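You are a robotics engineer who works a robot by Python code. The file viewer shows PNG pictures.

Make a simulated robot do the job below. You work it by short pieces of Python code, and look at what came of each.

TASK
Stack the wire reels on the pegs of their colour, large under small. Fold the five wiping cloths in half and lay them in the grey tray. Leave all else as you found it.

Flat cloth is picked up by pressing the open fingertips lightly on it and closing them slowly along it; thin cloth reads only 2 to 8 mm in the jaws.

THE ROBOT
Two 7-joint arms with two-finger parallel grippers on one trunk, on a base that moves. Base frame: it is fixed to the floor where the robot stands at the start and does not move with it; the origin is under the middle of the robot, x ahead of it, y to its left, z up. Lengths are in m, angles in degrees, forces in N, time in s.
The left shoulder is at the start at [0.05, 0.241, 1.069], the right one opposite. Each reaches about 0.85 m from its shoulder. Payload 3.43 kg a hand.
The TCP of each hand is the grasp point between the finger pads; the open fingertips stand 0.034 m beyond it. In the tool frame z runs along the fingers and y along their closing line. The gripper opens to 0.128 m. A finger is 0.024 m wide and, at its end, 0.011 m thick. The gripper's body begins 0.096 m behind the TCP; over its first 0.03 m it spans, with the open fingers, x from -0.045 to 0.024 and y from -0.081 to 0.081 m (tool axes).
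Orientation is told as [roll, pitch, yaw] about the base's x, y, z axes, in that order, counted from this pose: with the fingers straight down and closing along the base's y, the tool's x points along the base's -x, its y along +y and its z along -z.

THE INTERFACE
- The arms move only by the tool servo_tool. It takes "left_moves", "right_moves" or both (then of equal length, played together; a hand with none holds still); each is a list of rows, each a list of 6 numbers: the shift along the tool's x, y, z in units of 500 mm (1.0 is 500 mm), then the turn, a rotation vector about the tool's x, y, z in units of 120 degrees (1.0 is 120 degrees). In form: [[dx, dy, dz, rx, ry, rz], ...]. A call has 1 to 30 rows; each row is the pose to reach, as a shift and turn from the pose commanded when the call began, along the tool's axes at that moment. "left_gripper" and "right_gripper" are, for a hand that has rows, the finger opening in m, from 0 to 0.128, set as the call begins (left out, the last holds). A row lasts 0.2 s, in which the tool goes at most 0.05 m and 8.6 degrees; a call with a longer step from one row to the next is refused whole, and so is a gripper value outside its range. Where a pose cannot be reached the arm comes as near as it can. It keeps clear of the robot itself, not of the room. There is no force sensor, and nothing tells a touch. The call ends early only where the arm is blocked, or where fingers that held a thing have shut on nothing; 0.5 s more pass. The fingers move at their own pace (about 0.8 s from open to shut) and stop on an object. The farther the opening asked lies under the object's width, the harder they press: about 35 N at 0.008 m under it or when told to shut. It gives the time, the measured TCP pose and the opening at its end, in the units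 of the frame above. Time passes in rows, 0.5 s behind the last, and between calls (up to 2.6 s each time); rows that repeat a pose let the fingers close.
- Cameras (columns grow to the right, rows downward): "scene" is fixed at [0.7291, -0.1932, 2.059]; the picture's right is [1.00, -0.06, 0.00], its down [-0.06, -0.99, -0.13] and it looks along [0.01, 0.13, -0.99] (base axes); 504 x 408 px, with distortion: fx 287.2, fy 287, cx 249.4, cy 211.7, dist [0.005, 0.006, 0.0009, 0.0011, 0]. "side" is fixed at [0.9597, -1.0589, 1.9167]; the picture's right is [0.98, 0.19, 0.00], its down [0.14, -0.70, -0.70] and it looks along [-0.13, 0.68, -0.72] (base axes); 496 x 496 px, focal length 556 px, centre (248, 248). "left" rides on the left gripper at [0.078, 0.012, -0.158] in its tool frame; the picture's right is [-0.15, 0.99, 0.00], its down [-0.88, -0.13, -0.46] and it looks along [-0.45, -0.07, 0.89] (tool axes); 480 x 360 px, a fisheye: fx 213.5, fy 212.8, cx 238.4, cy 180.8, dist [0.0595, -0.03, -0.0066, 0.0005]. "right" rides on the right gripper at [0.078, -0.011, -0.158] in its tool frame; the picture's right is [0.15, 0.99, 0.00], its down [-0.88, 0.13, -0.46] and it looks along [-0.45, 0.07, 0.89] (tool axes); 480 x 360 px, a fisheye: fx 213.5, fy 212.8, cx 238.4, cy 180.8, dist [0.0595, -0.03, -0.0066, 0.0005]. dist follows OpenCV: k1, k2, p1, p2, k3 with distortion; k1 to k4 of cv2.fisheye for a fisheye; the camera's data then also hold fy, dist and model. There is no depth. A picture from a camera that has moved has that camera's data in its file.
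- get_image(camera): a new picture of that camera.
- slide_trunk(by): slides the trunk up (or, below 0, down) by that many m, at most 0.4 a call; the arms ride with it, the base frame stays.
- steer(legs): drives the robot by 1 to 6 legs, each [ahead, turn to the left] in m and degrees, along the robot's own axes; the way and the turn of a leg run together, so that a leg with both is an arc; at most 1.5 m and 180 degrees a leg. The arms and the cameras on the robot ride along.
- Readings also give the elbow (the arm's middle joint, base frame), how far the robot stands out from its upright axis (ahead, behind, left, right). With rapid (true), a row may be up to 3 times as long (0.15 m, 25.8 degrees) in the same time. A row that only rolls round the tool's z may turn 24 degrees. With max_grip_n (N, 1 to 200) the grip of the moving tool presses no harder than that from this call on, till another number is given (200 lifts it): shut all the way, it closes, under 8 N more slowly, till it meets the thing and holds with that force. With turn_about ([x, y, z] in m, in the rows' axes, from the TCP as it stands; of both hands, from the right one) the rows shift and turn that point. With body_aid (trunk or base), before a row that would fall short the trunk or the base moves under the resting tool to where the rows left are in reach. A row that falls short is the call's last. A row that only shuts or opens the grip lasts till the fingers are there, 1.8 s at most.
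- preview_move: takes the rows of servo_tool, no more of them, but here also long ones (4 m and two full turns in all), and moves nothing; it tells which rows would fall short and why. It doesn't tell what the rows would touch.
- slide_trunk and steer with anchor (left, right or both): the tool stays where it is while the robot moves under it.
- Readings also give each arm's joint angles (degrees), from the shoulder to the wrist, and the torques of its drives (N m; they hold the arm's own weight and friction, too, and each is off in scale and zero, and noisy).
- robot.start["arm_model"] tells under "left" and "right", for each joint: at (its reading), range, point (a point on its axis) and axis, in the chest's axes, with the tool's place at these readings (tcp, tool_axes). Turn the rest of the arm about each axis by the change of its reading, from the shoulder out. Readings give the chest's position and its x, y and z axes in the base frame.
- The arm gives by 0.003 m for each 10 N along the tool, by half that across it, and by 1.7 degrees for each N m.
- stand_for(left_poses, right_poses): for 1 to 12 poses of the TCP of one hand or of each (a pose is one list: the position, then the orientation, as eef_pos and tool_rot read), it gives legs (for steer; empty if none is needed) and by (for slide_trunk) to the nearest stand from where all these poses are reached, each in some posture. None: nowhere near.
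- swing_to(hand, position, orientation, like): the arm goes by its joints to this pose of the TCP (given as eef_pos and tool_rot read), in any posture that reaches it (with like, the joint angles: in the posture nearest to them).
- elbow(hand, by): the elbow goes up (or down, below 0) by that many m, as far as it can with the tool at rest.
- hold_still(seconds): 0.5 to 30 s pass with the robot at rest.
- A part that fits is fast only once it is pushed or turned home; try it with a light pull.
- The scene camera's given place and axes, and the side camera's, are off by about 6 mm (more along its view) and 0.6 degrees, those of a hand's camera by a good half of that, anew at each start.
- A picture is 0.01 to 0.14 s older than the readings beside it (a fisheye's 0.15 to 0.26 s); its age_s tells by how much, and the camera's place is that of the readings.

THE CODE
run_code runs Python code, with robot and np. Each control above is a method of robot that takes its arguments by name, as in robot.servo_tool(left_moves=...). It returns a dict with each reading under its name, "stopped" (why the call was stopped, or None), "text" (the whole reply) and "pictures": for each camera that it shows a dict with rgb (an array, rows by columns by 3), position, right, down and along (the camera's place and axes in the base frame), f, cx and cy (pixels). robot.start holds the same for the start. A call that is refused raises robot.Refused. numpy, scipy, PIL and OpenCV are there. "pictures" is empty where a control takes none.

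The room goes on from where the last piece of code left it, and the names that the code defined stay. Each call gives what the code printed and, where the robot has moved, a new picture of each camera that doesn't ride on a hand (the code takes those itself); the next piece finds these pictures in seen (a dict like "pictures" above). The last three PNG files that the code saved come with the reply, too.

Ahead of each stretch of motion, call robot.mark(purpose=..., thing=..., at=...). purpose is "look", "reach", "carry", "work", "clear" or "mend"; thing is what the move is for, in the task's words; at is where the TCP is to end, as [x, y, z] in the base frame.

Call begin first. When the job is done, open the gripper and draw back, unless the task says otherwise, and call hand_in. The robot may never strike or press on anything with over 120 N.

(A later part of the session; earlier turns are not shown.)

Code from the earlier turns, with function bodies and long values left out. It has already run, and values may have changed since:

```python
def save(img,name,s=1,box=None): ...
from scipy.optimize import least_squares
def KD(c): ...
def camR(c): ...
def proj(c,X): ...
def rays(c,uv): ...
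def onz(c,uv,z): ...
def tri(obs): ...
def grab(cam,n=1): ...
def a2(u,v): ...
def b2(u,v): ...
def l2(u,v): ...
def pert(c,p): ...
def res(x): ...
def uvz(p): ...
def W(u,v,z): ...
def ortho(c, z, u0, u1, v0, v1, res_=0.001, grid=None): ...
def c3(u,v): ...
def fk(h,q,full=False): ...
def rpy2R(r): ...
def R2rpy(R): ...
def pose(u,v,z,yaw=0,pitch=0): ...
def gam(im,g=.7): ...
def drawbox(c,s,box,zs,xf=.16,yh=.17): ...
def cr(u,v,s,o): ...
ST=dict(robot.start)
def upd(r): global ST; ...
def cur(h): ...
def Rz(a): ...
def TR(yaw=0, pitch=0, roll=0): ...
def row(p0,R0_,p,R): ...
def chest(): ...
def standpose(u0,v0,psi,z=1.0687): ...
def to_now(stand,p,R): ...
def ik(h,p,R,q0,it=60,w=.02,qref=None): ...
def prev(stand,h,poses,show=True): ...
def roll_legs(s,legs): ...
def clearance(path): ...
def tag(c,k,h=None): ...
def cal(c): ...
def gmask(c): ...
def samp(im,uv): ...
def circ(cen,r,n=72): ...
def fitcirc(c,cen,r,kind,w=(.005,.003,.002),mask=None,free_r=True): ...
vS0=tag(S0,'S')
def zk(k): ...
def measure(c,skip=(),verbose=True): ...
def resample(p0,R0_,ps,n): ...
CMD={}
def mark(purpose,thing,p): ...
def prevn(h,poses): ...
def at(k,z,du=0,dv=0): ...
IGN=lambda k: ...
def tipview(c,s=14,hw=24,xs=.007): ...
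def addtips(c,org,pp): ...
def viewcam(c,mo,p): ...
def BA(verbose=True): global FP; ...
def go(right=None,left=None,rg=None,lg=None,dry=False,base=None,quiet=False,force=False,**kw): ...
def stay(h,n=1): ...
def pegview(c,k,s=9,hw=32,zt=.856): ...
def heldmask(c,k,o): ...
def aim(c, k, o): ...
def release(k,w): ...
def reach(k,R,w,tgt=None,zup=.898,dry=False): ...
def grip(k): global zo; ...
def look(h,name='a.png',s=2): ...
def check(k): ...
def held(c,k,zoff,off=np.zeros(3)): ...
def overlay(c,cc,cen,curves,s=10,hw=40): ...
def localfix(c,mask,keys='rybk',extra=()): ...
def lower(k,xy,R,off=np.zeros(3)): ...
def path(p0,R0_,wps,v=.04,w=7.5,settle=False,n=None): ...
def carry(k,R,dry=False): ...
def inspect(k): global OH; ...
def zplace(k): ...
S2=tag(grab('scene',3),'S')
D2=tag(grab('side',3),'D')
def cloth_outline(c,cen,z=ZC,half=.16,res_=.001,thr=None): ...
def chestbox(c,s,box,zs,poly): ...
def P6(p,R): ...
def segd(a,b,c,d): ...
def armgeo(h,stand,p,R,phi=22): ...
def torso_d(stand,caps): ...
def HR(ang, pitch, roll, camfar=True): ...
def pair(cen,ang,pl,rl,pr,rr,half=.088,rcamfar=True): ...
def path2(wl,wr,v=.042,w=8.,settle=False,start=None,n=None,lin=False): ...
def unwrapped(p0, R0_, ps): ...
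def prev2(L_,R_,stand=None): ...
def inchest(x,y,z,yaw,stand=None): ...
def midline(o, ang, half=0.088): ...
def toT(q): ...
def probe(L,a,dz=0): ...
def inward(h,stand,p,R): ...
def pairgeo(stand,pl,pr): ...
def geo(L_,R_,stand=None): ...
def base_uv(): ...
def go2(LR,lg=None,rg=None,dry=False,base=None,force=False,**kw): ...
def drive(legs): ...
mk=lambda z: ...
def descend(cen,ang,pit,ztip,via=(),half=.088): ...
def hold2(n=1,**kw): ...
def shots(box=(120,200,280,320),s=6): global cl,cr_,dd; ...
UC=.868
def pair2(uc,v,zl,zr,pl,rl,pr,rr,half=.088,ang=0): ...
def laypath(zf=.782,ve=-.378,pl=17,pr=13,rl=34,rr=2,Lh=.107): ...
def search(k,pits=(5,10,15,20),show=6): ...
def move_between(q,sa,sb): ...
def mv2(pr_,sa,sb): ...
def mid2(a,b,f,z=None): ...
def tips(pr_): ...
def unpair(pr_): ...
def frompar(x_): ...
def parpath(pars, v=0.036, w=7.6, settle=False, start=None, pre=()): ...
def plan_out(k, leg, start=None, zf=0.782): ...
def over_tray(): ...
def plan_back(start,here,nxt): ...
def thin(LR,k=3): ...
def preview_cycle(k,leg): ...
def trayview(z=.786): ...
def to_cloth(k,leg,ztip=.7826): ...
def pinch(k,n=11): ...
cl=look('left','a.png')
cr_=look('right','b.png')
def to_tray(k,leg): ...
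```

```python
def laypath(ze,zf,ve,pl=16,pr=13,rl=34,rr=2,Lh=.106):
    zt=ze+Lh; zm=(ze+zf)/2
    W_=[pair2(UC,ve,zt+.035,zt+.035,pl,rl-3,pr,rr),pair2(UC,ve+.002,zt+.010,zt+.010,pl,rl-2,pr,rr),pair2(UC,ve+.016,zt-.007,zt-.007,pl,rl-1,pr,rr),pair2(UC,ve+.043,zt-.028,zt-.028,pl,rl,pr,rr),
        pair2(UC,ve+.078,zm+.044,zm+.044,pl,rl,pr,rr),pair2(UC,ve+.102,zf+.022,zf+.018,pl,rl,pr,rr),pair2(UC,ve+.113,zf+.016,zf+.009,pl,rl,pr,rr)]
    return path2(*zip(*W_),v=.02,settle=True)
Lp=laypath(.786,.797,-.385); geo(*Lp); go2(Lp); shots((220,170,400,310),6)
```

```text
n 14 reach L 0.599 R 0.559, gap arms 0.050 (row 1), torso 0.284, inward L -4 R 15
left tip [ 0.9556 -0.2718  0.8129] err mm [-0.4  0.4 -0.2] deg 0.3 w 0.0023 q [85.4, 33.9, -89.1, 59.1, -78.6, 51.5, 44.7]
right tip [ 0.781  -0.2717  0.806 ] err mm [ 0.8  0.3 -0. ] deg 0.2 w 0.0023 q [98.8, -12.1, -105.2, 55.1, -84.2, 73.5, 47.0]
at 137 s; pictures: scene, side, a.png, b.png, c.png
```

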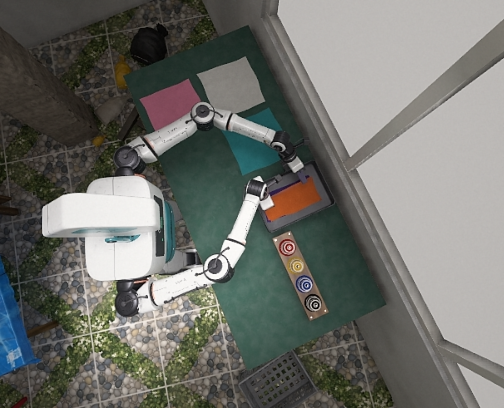

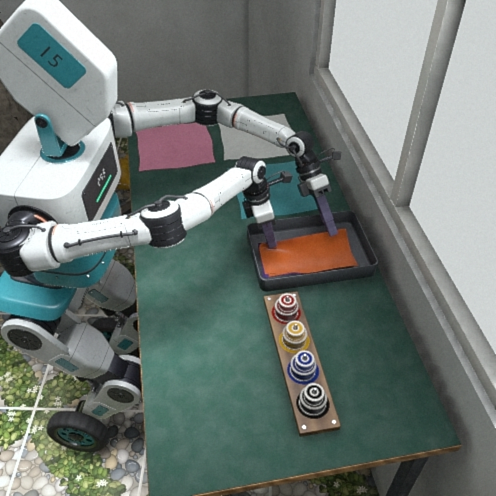

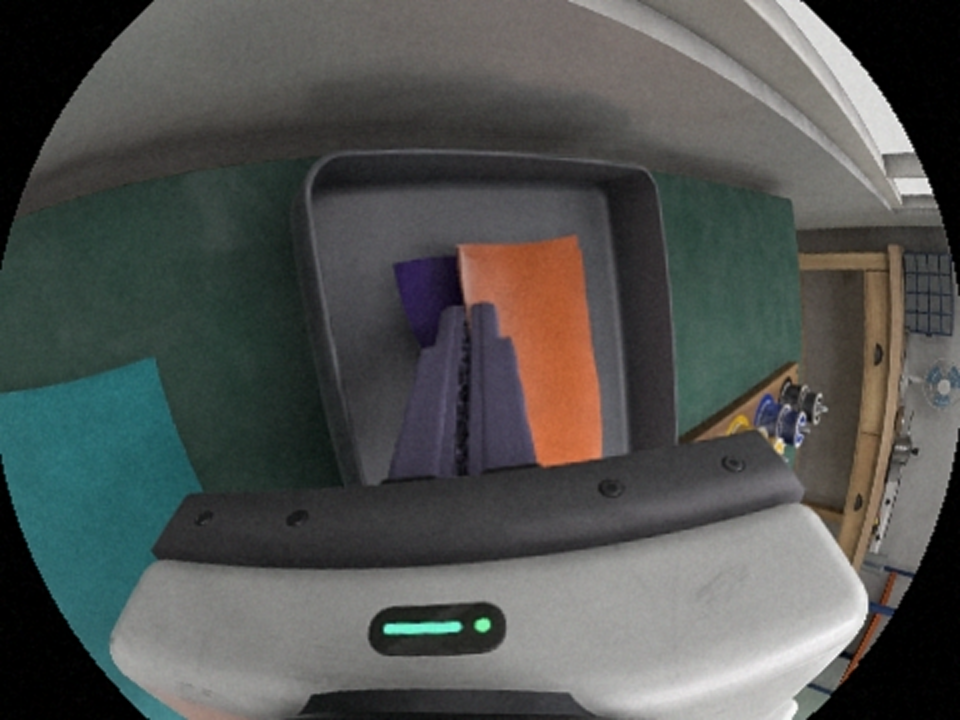

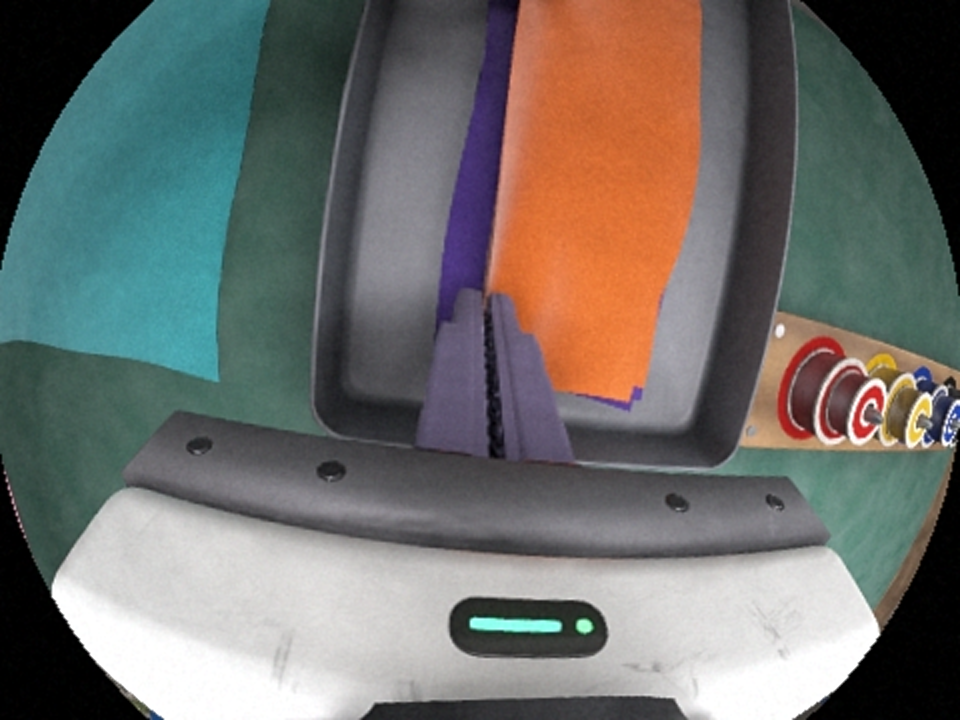

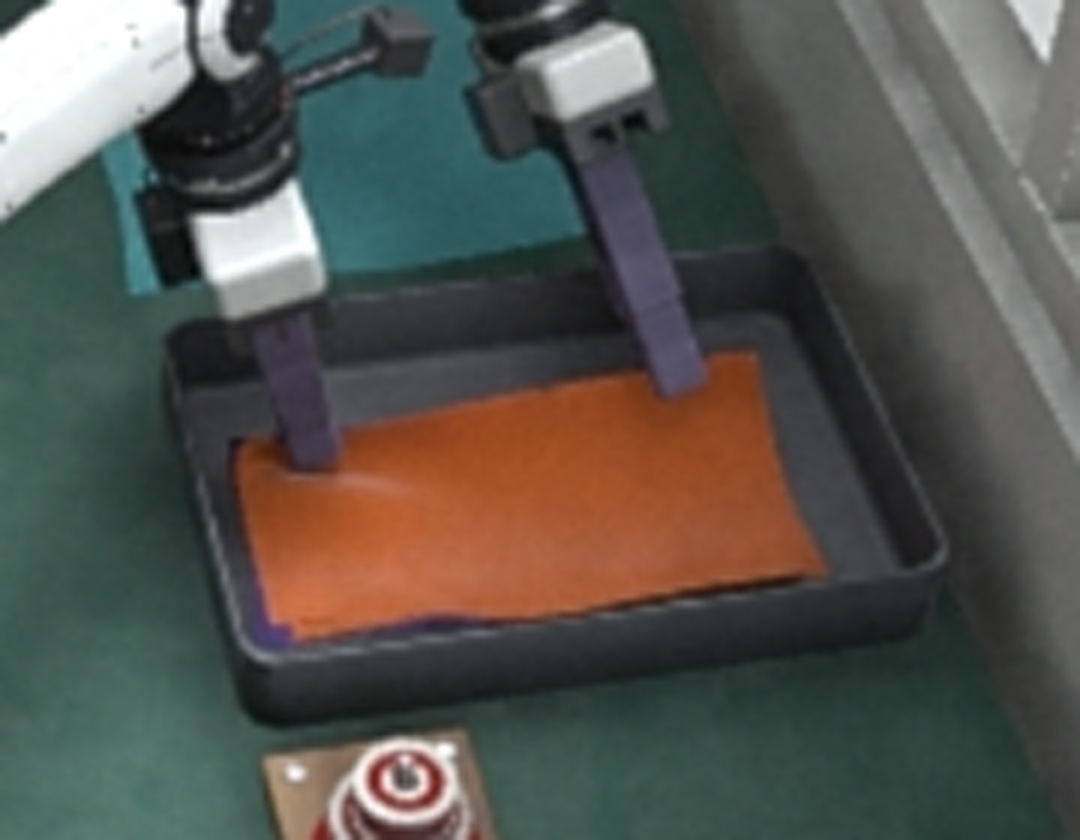

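```python
print('far corner',*[uvz(t) if i==0 else t for i,t in enumerate(tri([(cal(cl),l2(577,236)),(cal(dd),cr(828,574,6,(220,170)))]))])
print('near corner',*[uvz(t) if i==0 else t for i,t in enumerate(tri([(cal(cr_),l2(630,401)),(cal(dd),cr(300,640,6,(220,170)))]))])
print('purple near corner',*[uvz(t) if i==0 else t for i,t in enumerate(tri([(cal(cr_),l2(632,411)),(cal(dd),cr(268,648,6,(220,170)))]))])
dd=tag(grab('side',8),'D'); save(gam(dd['rgb'],.55),'a.png',10,(250,220,375,290))
cl=tag(grab('left',6),'L','left'); save(gam(cl['rgb'],.6),'b.png',8,(185,100,335,240))
cr_=tag(grab('right',6),'R','right'); save(gam(cr_['rgb'],.8),'c.png',5,(200,0,390,230))
```

```text
far corner [ 0.9965 -0.3781  0.7868] [array([ 0.23, -1.31]), array([-0.65,  0.12])]
near corner [ 0.7474 -0.3687  0.7861] [array([ 2.74, -4.92]), array([-2.38, -0.46])]
purple near corner [ 0.7367 -0.3712  0.7845] [array([ 0.87, -1.56]), array([-0.77, -0.16])]
at 137 s; pictures: a.png, b.png, c.png
```

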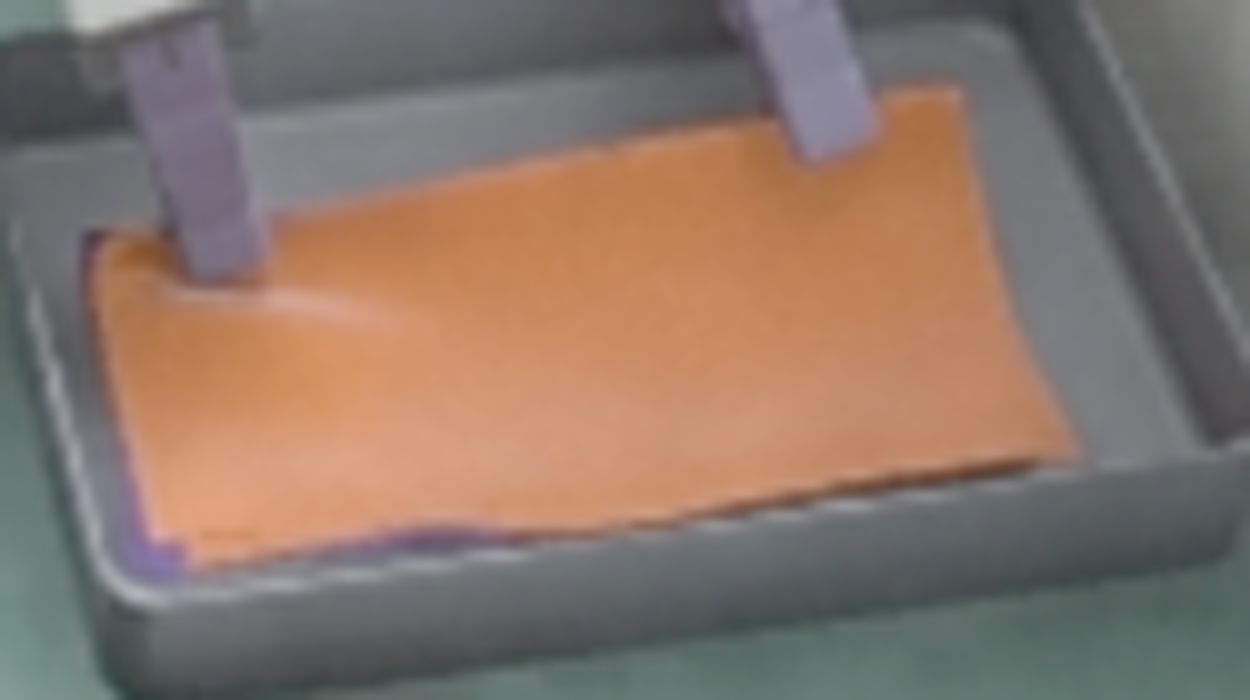

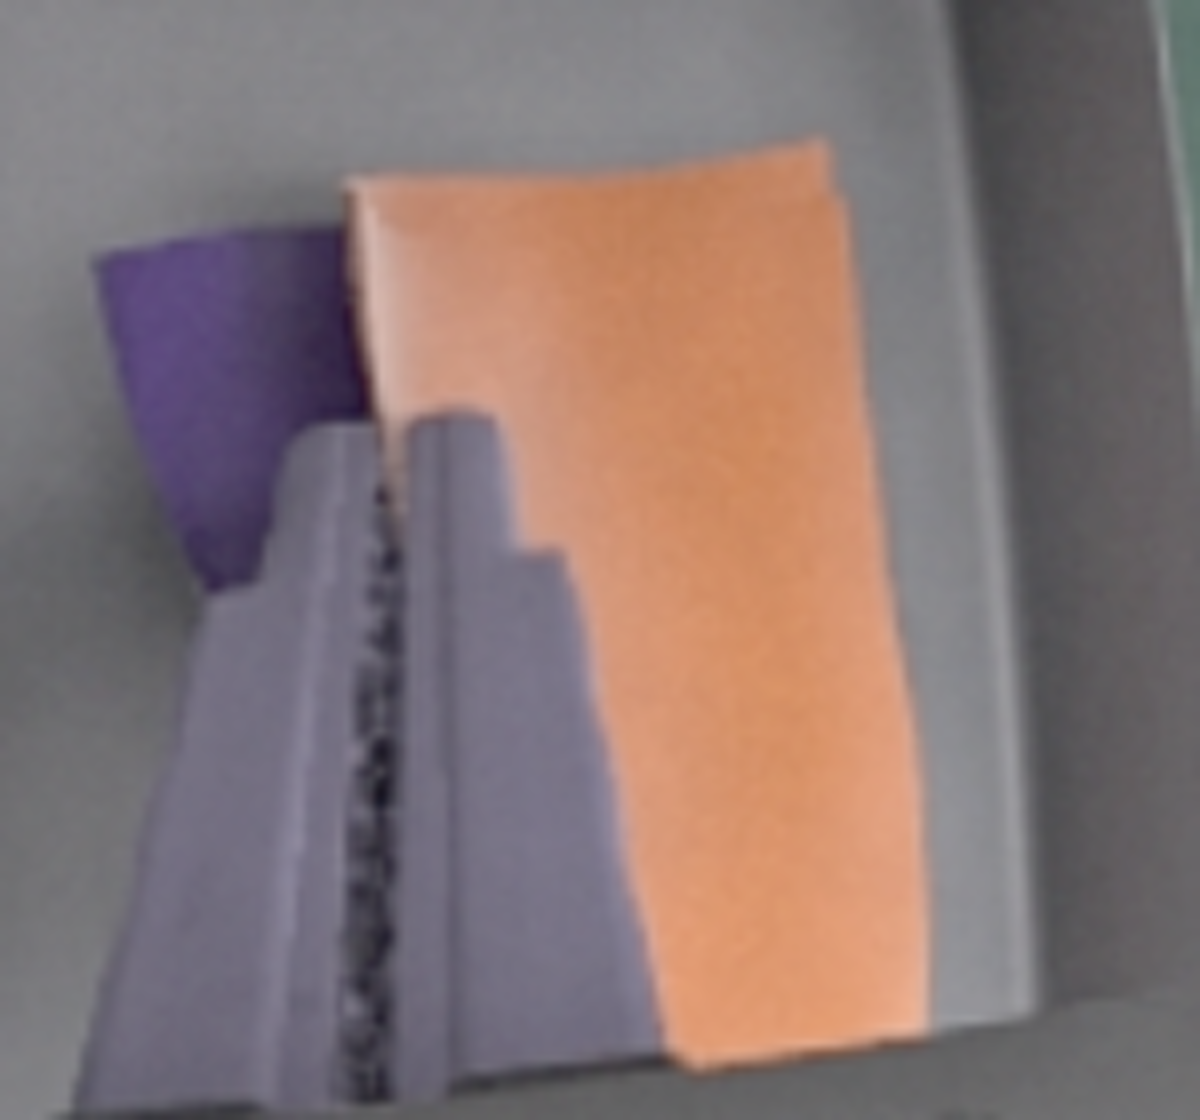

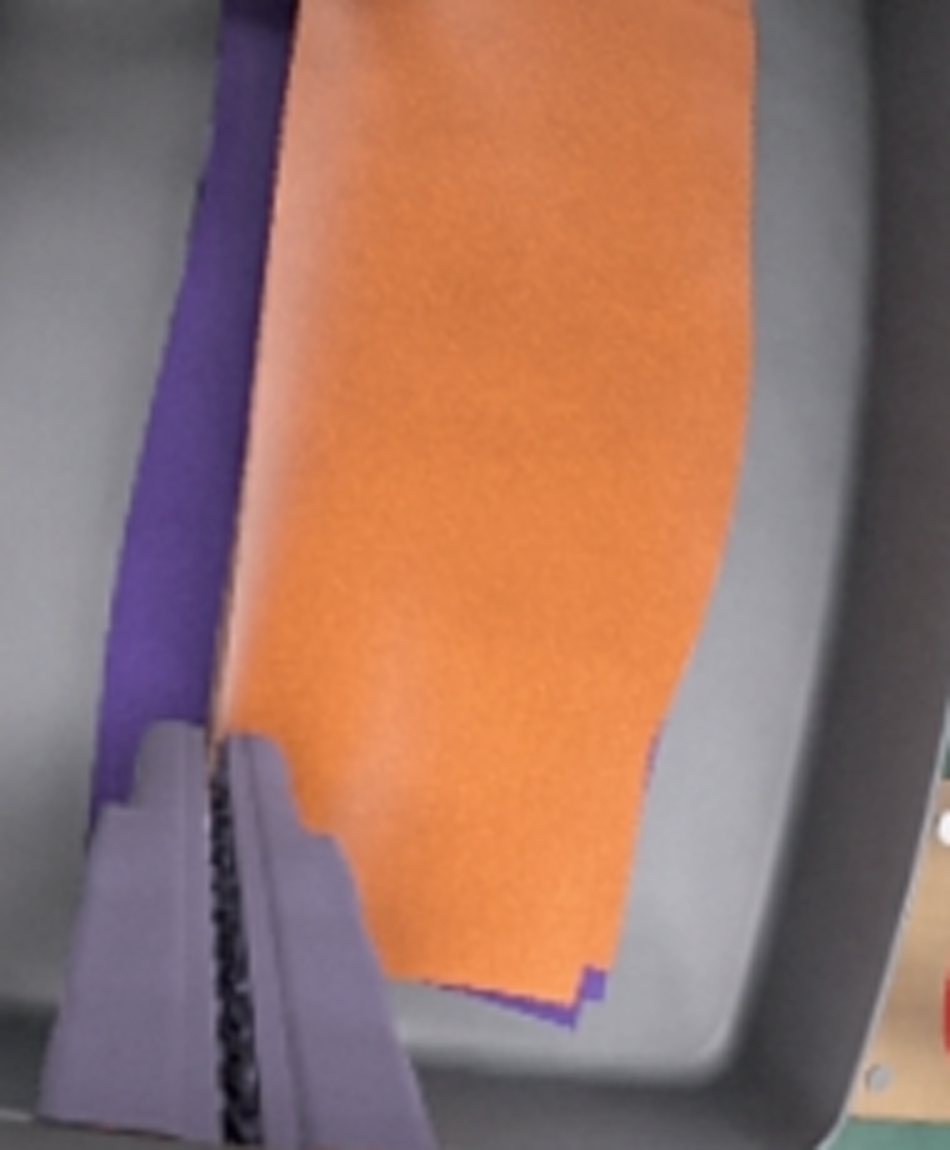

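```python
leg=[[-.032,55]]; print(clearance(roll_legs(base_uv(),leg))); preview_cycle('pink',leg)
def let_go(k,knext,leg):
    mark('clear',k+' wiping cloth',cur('right')[0]); hold2(1,left_gripper=.018,right_gripper=.022)
    O,nxt=plan_out(knext,leg); print(np.round([uvz(t) for a in zip(*O) for t in tips(a)],3).reshape(-1,6))
    mark('clear',k+' wiping cloth',O[1][-1][0]); go2(O)
O,nxt=plan_out('pink',leg); print(np.round([uvz(t) for a in zip(*O) for t in tips(a)],3).reshape(-1,6))
```

```text
0.024124658848650227
n 9 reach L 0.547 R 0.563, gap arms 0.022 (row 7), torso 0.276, inward L -22 R 17
n 1 reach L 0.544 R 0.539, gap arms 0.023 (row 1), torso 0.276, inward L -23 R 7
n 10 reach L 0.583 R 0.544, gap arms 0.021 (row 5), torso 0.276, inward L -8 R 7
every row is in reach
[[ 0.956 -0.258  0.821  0.781 -0.258  0.821]
 [ 0.954 -0.252  0.857  0.78  -0.256  0.857]
 [ 0.948 -0.244  0.88   0.774 -0.265  0.88 ]
 [ 0.94  -0.235  0.885  0.769 -0.274  0.885]
 [ 0.932 -0.223  0.885  0.766 -0.278  0.885]
 [ 0.924 -0.208  0.883  0.763 -0.278  0.883]
 [ 0.915 -0.191  0.879  0.761 -0.275  0.879]
 [ 0.906 -0.172  0.873  0.759 -0.269  0.873]
 [ 0.903 -0.165  0.869  0.759 -0.266  0.869]]
at 137 s; pictures: scene, side
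```

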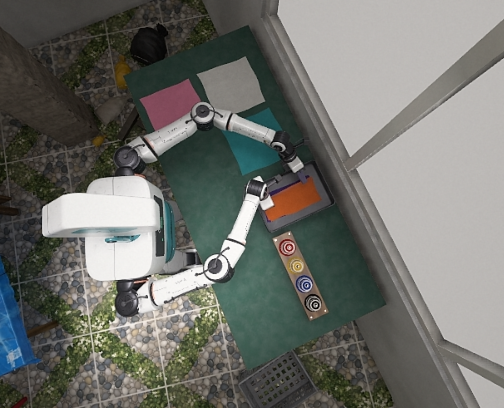

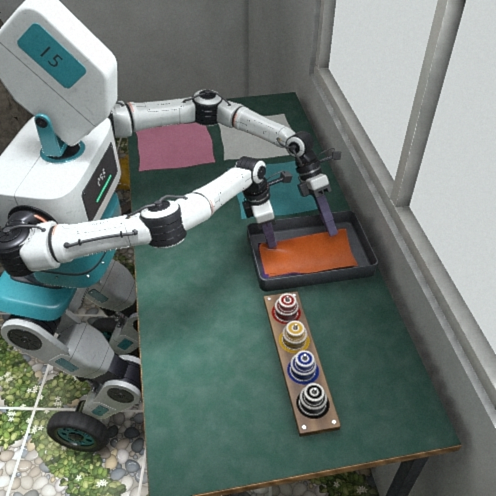

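```python
let_go('orange','pink',leg); to_cloth('pink',leg); cl=look('left','a.png'); cr_=look('right','b.png'); sv,dv=trayview(.79)
```

```text
left tip [ 0.9559 -0.2717  0.8129] off cmd mm [-0.2  0.3 -0.1] w 0.0182
right tip [ 0.7794 -0.2721  0.8058] off cmd mm [-0.7 -0.1 -0.2] w 0.0224
t 137.7 None
[[ 0.956 -0.258  0.82   0.779 -0.259  0.82 ]
 [ 0.955 -0.252  0.856  0.778 -0.256  0.856]
 [ 0.948 -0.244  0.88   0.773 -0.266  0.88 ]
 [ 0.94  -0.235  0.885  0.768 -0.274  0.885]
 [ 0.932 -0.223  0.885  0.765 -0.278  0.885]
 [ 0.924 -0.208  0.883  0.762 -0.278  0.883]
 [ 0.915 -0.191  0.879  0.76  -0.275  0.879]
 [ 0.906 -0.172  0.873  0.759 -0.269  0.873]
 [ 0.902 -0.165  0.869  0.759 -0.266  0.869]]
left tip [ 0.903  -0.1647  0.8698] err mm [ 0.5 -0.1  0.6] deg 0.3 w 0.0182 q [103.5, 25.1, -103.8, 60.3, -89.5, 88.9, 88.7]
right tip [ 0.7594 -0.2661  0.8693] err mm [0.6 0.1 0.2] deg 0.2 w 0.0224 q [101.7, -4.0, -95.6, 61.7, -78.9, 77.3, 10.1]
legs [[-0.032, 55.0]] clearance 0.024 aim [ 0.1921 -0.1973 35.1384]
at [ 0.1919 -0.1975 35.4628] z 1.0679 t 143.2 None {}
n 6 reach L 0.546 R 0.541, gap arms 0.023 (row 1), torso 0.277, inward L -22 R 7
left tip [0.5584 0.3762 0.7842] err mm [-0.3  0.1  1.6] deg 0.2 w 0.0482 q [95.4, 24.8, -105.7, 61.1, -93.3, 80.9, 91.7]
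right tip [0.5595 0.1999 0.7845] err mm [-0.1  0.   1.9] deg 0.3 w 0.0482 q [93.9, -3.4, -100.6, 63.7, -84.2, 69.5, 11.7]
at 145 s; pictures: scene, side, a.png, b.png, c.png
```

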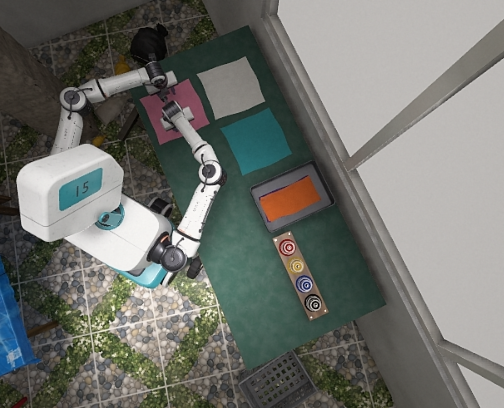

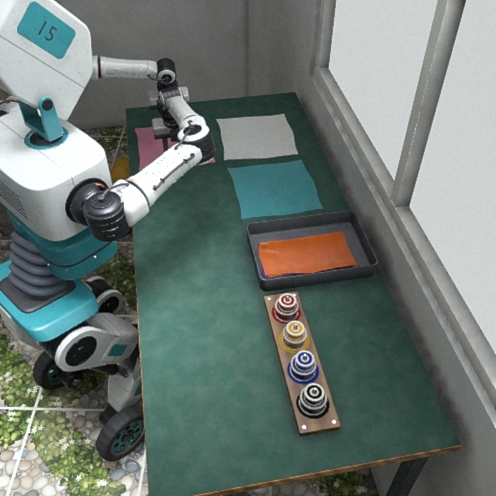

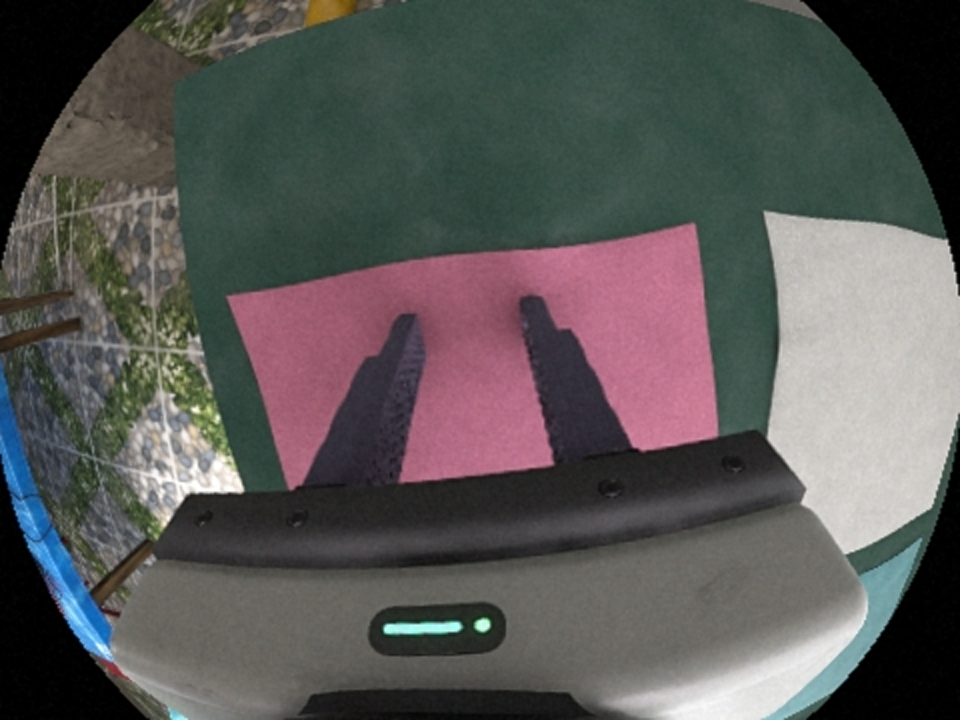

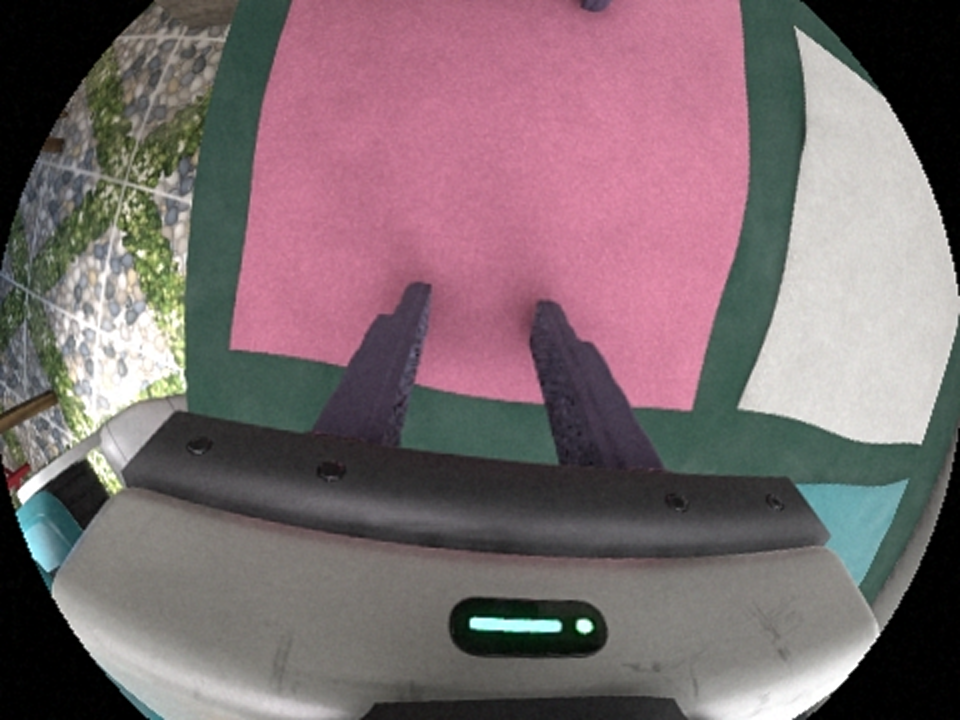

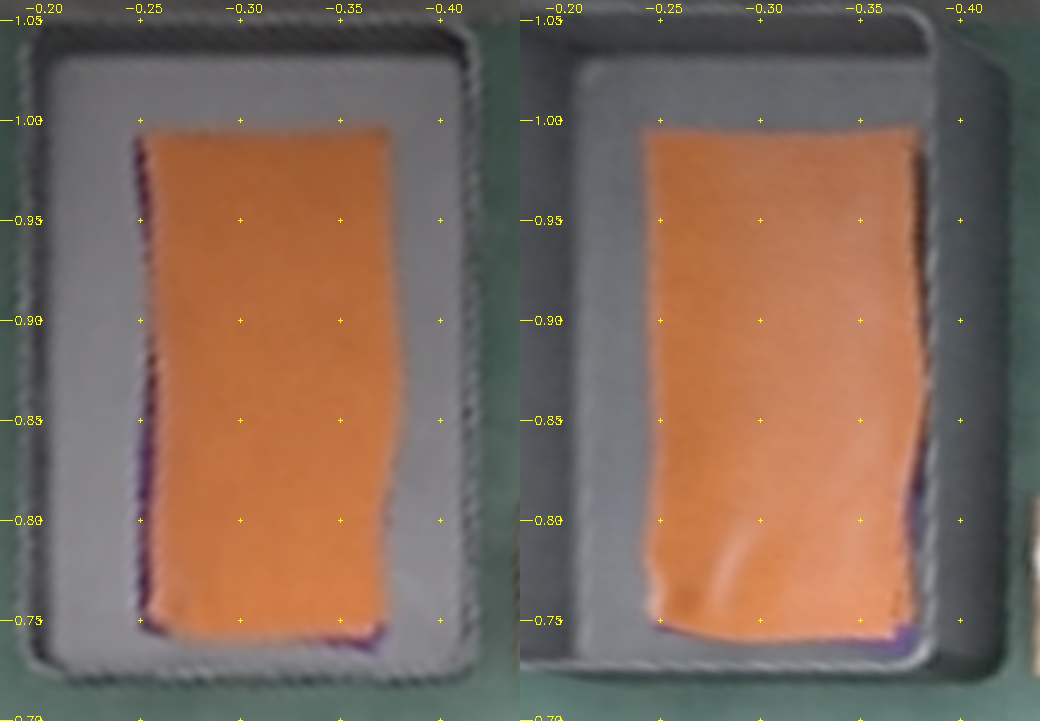

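```python
print(ST['time']); pinch('pink',9); cl=look('left','a.png'); cr_=look('right','b.png')
```

```text
144.7
left tip [0.5584 0.3755 0.7841] off cmd mm [-0.4 -0.6  1.5] w 0.0026
right tip [0.5587 0.2001 0.7845] off cmd mm [-0.9 -0.1  1.9] w 0.0023
t 150.1 None
at 150 s; pictures: scene, side, a.png, b.png
```

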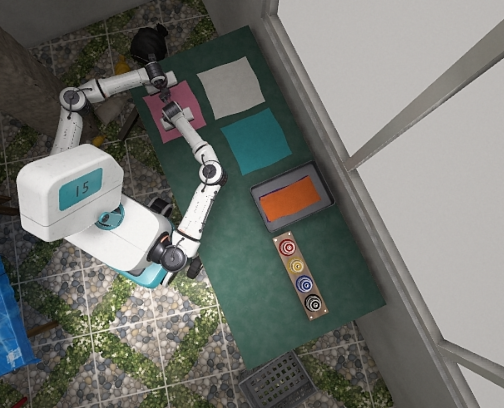

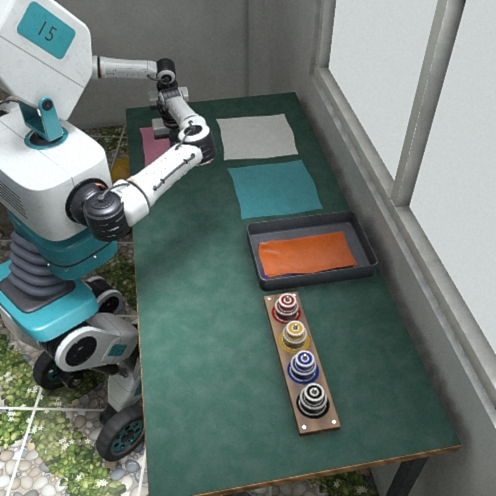

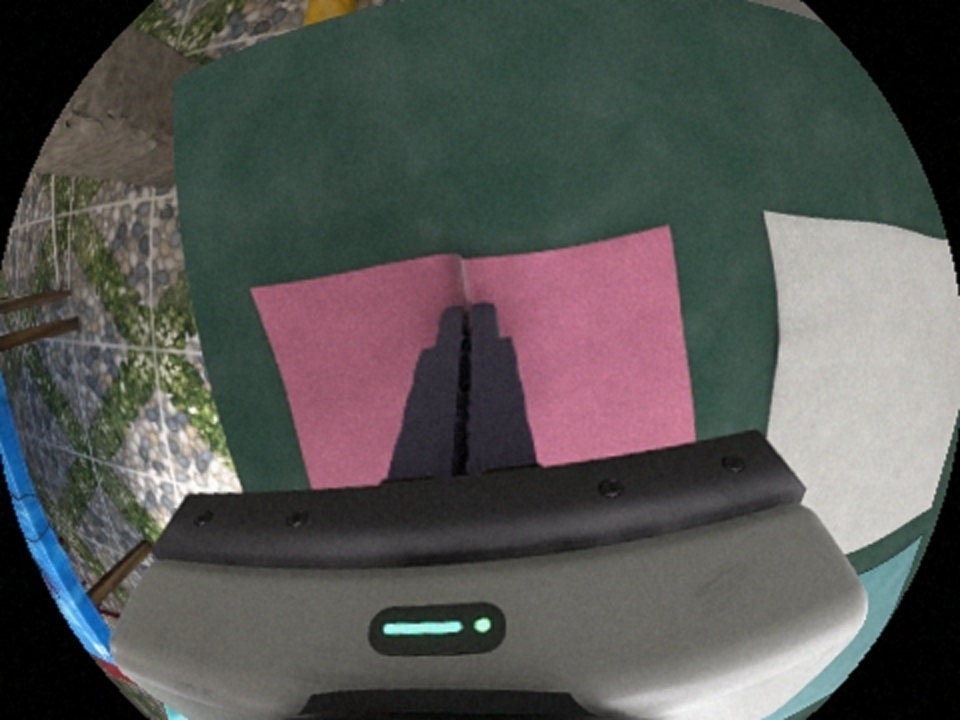

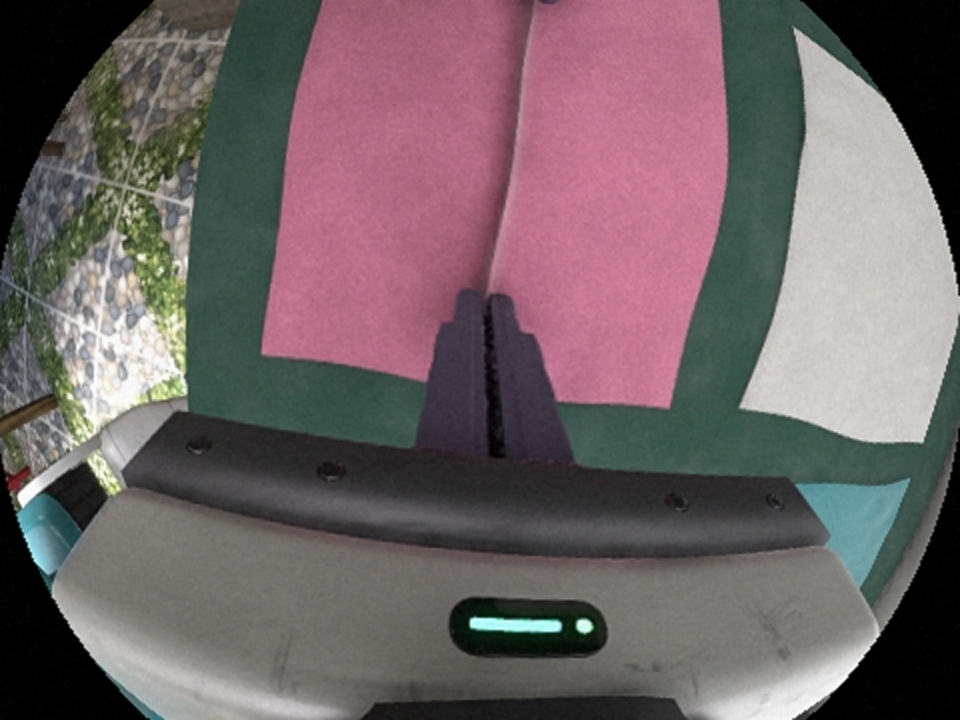

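```python
def leg_to(target,L0=0):
    s=base_uv(); t=target[2]-s[2]
    L=least_squares(lambda z:(roll_legs(s,[[z[0],t]])[-1,:2]-target[:2])*[1,.3],[L0]).x[0]; return [[float(L),float(t)]]
lg_=leg_to(np.array([.2215,-.194,-20.5])); print(lg_)
to_tray('pink',lg_); shots((200,150,400,310),5)
```

```text
[[0.03153129825165599, -55.97072273319252]]
n 10 reach L 0.581 R 0.544, gap arms 0.021 (row 5), torso 0.277, inward L -10 R 6
left tip [0.7334 0.2864 0.9565] err mm [ 0.1 -0.1 -0.2] deg 0.3 w 0.0023 q [101.2, 13.3, -87.2, 43.5, -83.6, 71.7, 55.2]
right tip [0.6352 0.141  0.9564] err mm [ 0.4  0.4 -0.3] deg 0.2 w 0.0023 q [112.3, 4.9, -96.0, 66.3, -77.9, 86.6, 40.2]
legs [[0.032, -55.971]] clearance 0.024 aim [  0.2218  -0.1934 -20.5   ]
at [  0.2219  -0.1934 -21.1623] z 1.0679 t 155.8 None {}
[ 0.836  -0.3781  0.9566 -0.6826 15.9138 26.0247 13.1044  1.9703  0.0879] 0.0023 0.0023
at 158 s; pictures: scene, side, a.png, b.png, c.png
```

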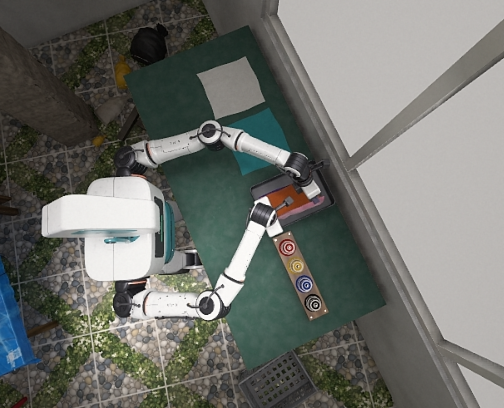

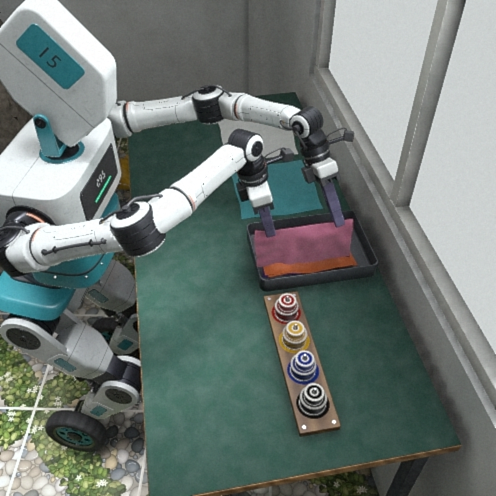

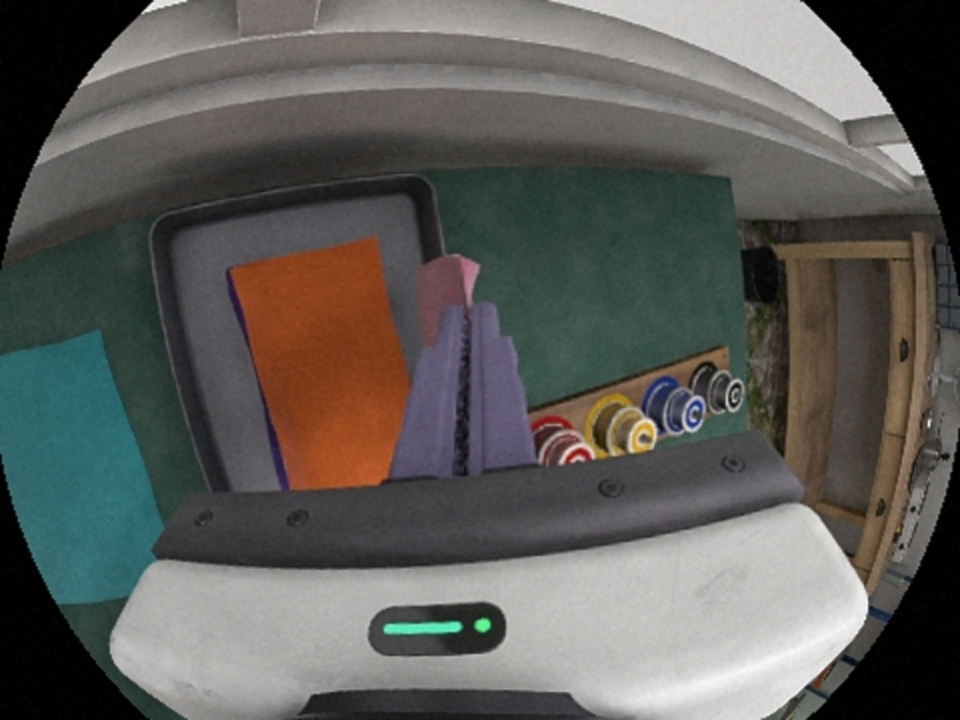

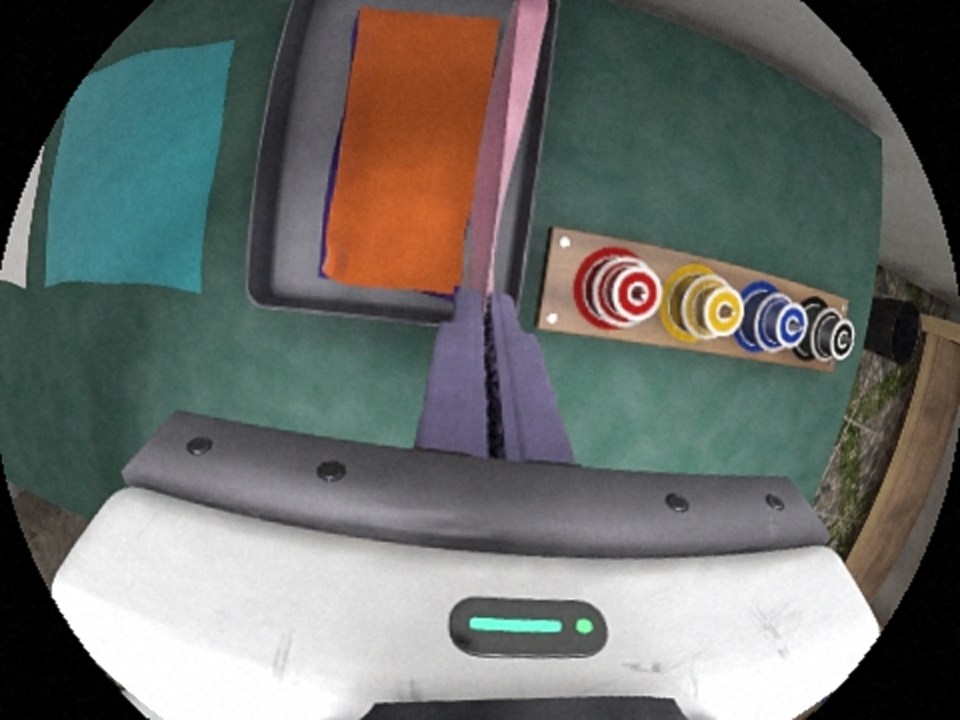

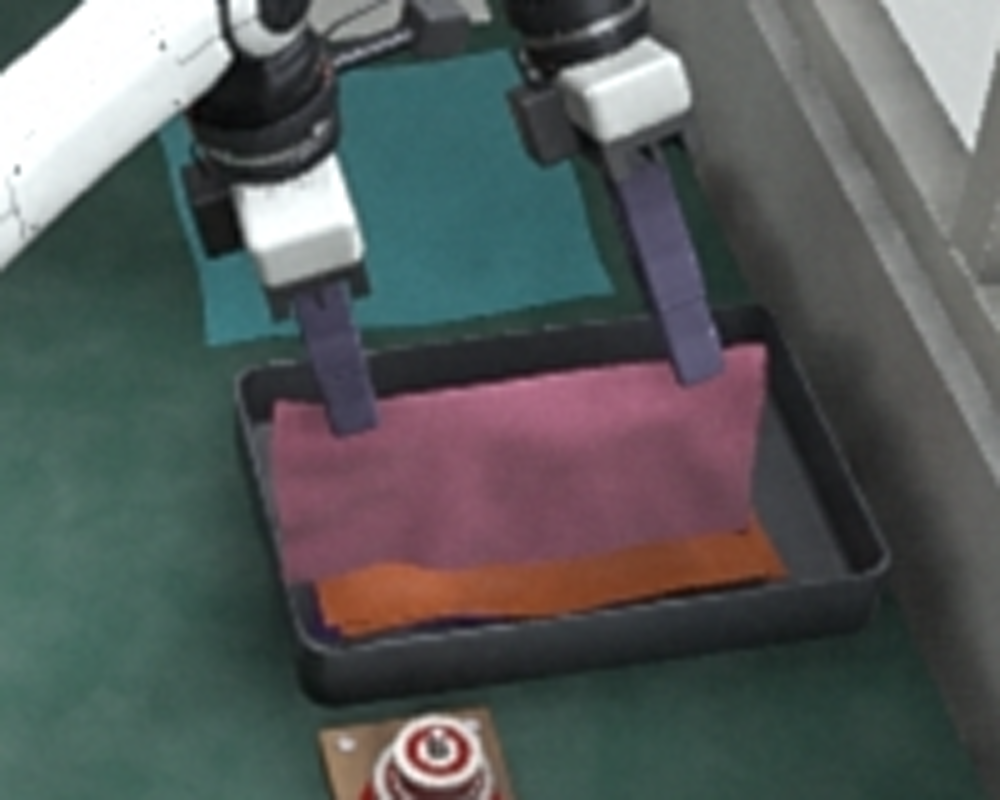

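```python
Lp=laypath(.785,.805,-.393,pl=16,rl=35,Lh=.108); geo(*Lp); go2(Lp); shots((220,170,400,310),6)
```

```text
n 13 reach L 0.596 R 0.563, gap arms 0.051 (row 1), torso 0.285, inward L -6 R 16
left tip [ 0.9557 -0.2798  0.821 ] err mm [-0.5  0.1  0. ] deg 0.3 w 0.0023 q [83.6, 35.8, -84.4, 61.5, -83.0, 52.8, 47.5]
right tip [ 0.7805 -0.2805  0.814 ] err mm [ 0.5 -0.4 -0. ] deg 0.3 w 0.0023 q [98.2, -12.8, -102.5, 53.5, -85.8, 75.5, 45.4]
at 161 s; pictures: scene, side, a.png, b.png, c.png
```

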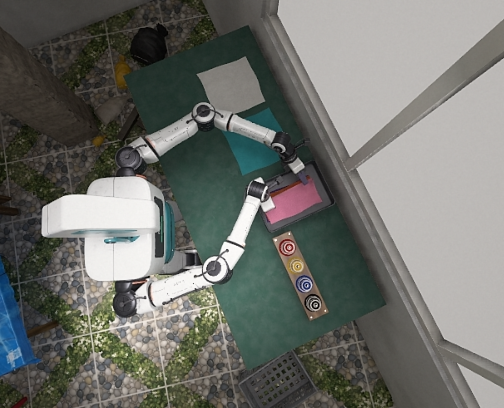

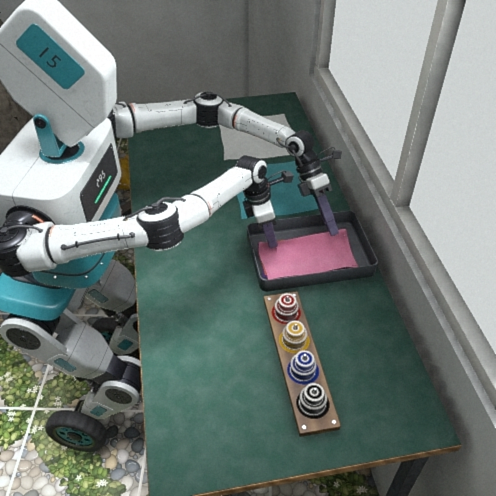

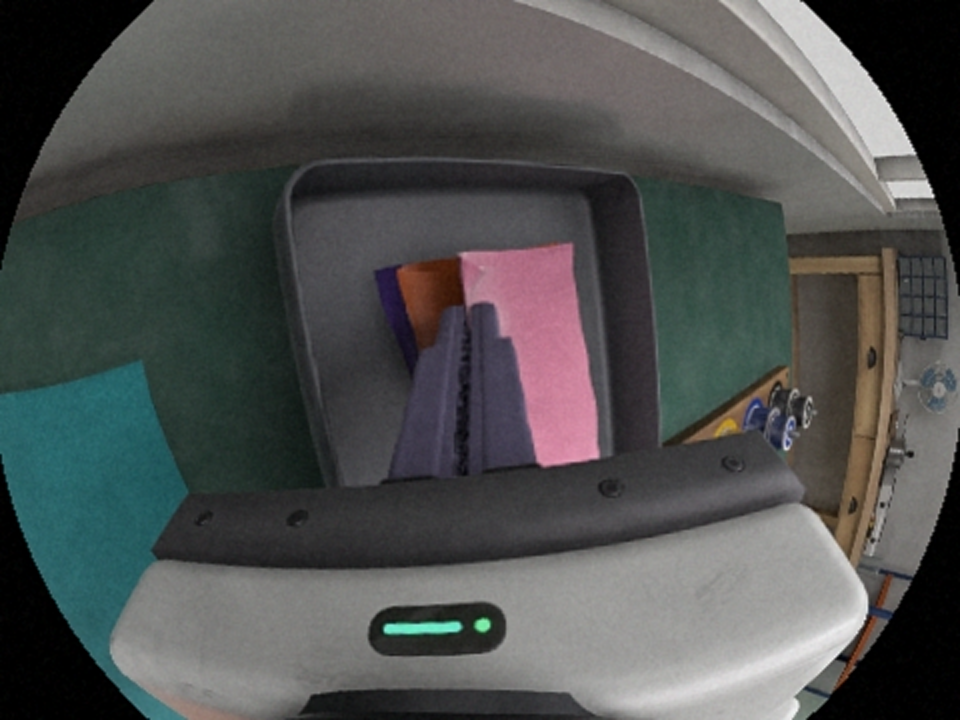

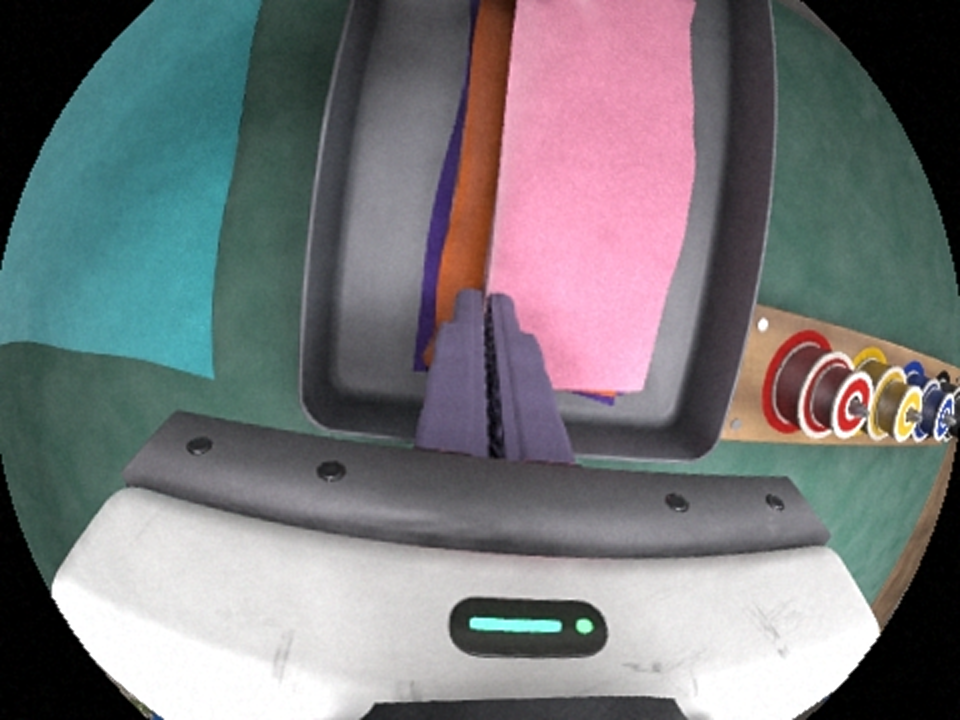

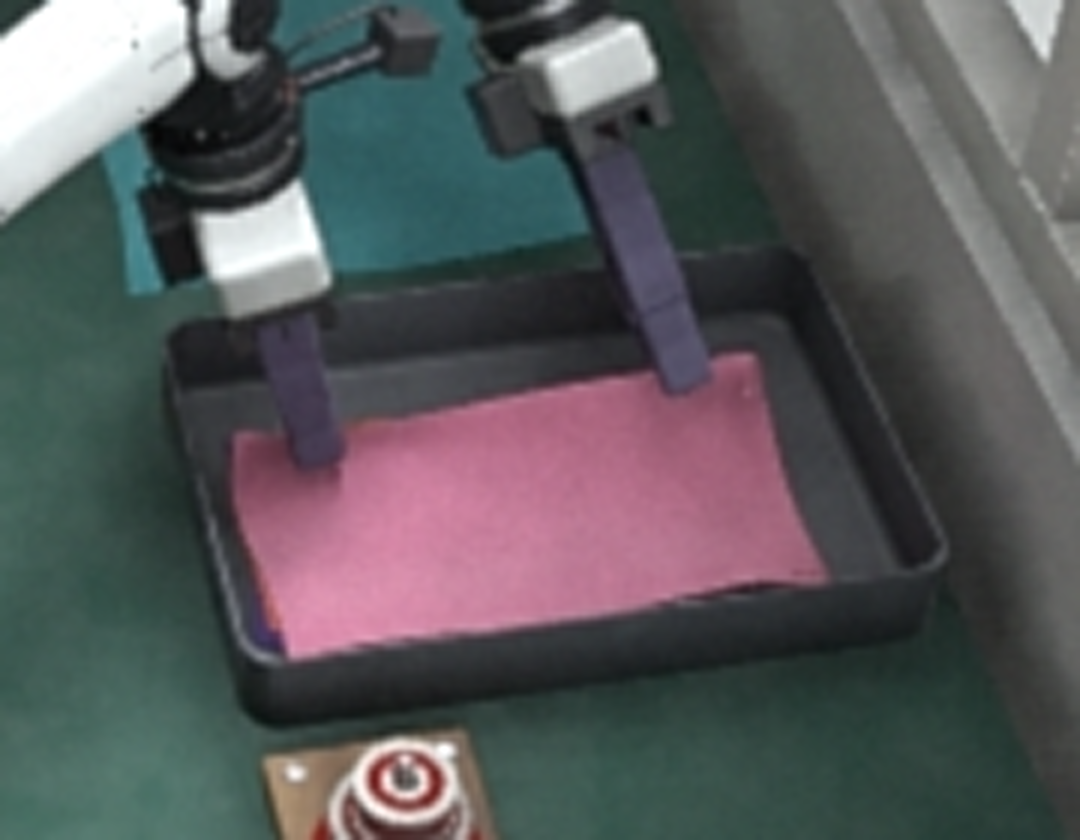

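```python
PL,PR=16,16
def over_tray(): return np.array([UC,-.382,.945,0,17,31,16,2,.088])
leg=[[.029,27]]; pth=roll_legs(base_uv(),leg); print(pth[-1],clearance(pth)); preview_cycle('teal',leg)
sv=tag(grab('scene',3),'S')
save(gam(ortho(cal(vS0) if False else cal(S2),0,-.8,.7,-.2,1.5,.002,.1)),'a.png')
save(gam(ortho(cal(D2),0,-.4,.7,-.2,1.5,.002,.1)),'b.png')
```

```text
[ 0.2504 -0.1974  5.8262] 0.02092701887303572
n 12 reach L 0.577 R 0.590, gap arms 0.021 (row 10), torso 0.281, inward L -9 R 18
n 1 reach L 0.574 R 0.587, gap arms 0.022 (row 1), torso 0.358, inward L -10 R 5
n 13 reach L 0.578 R 0.587, gap arms 0.021 (row 5), torso 0.281, inward L -9 R 5
every row is in reach
at 161 s; pictures: scene, side, a.png, b.png
```

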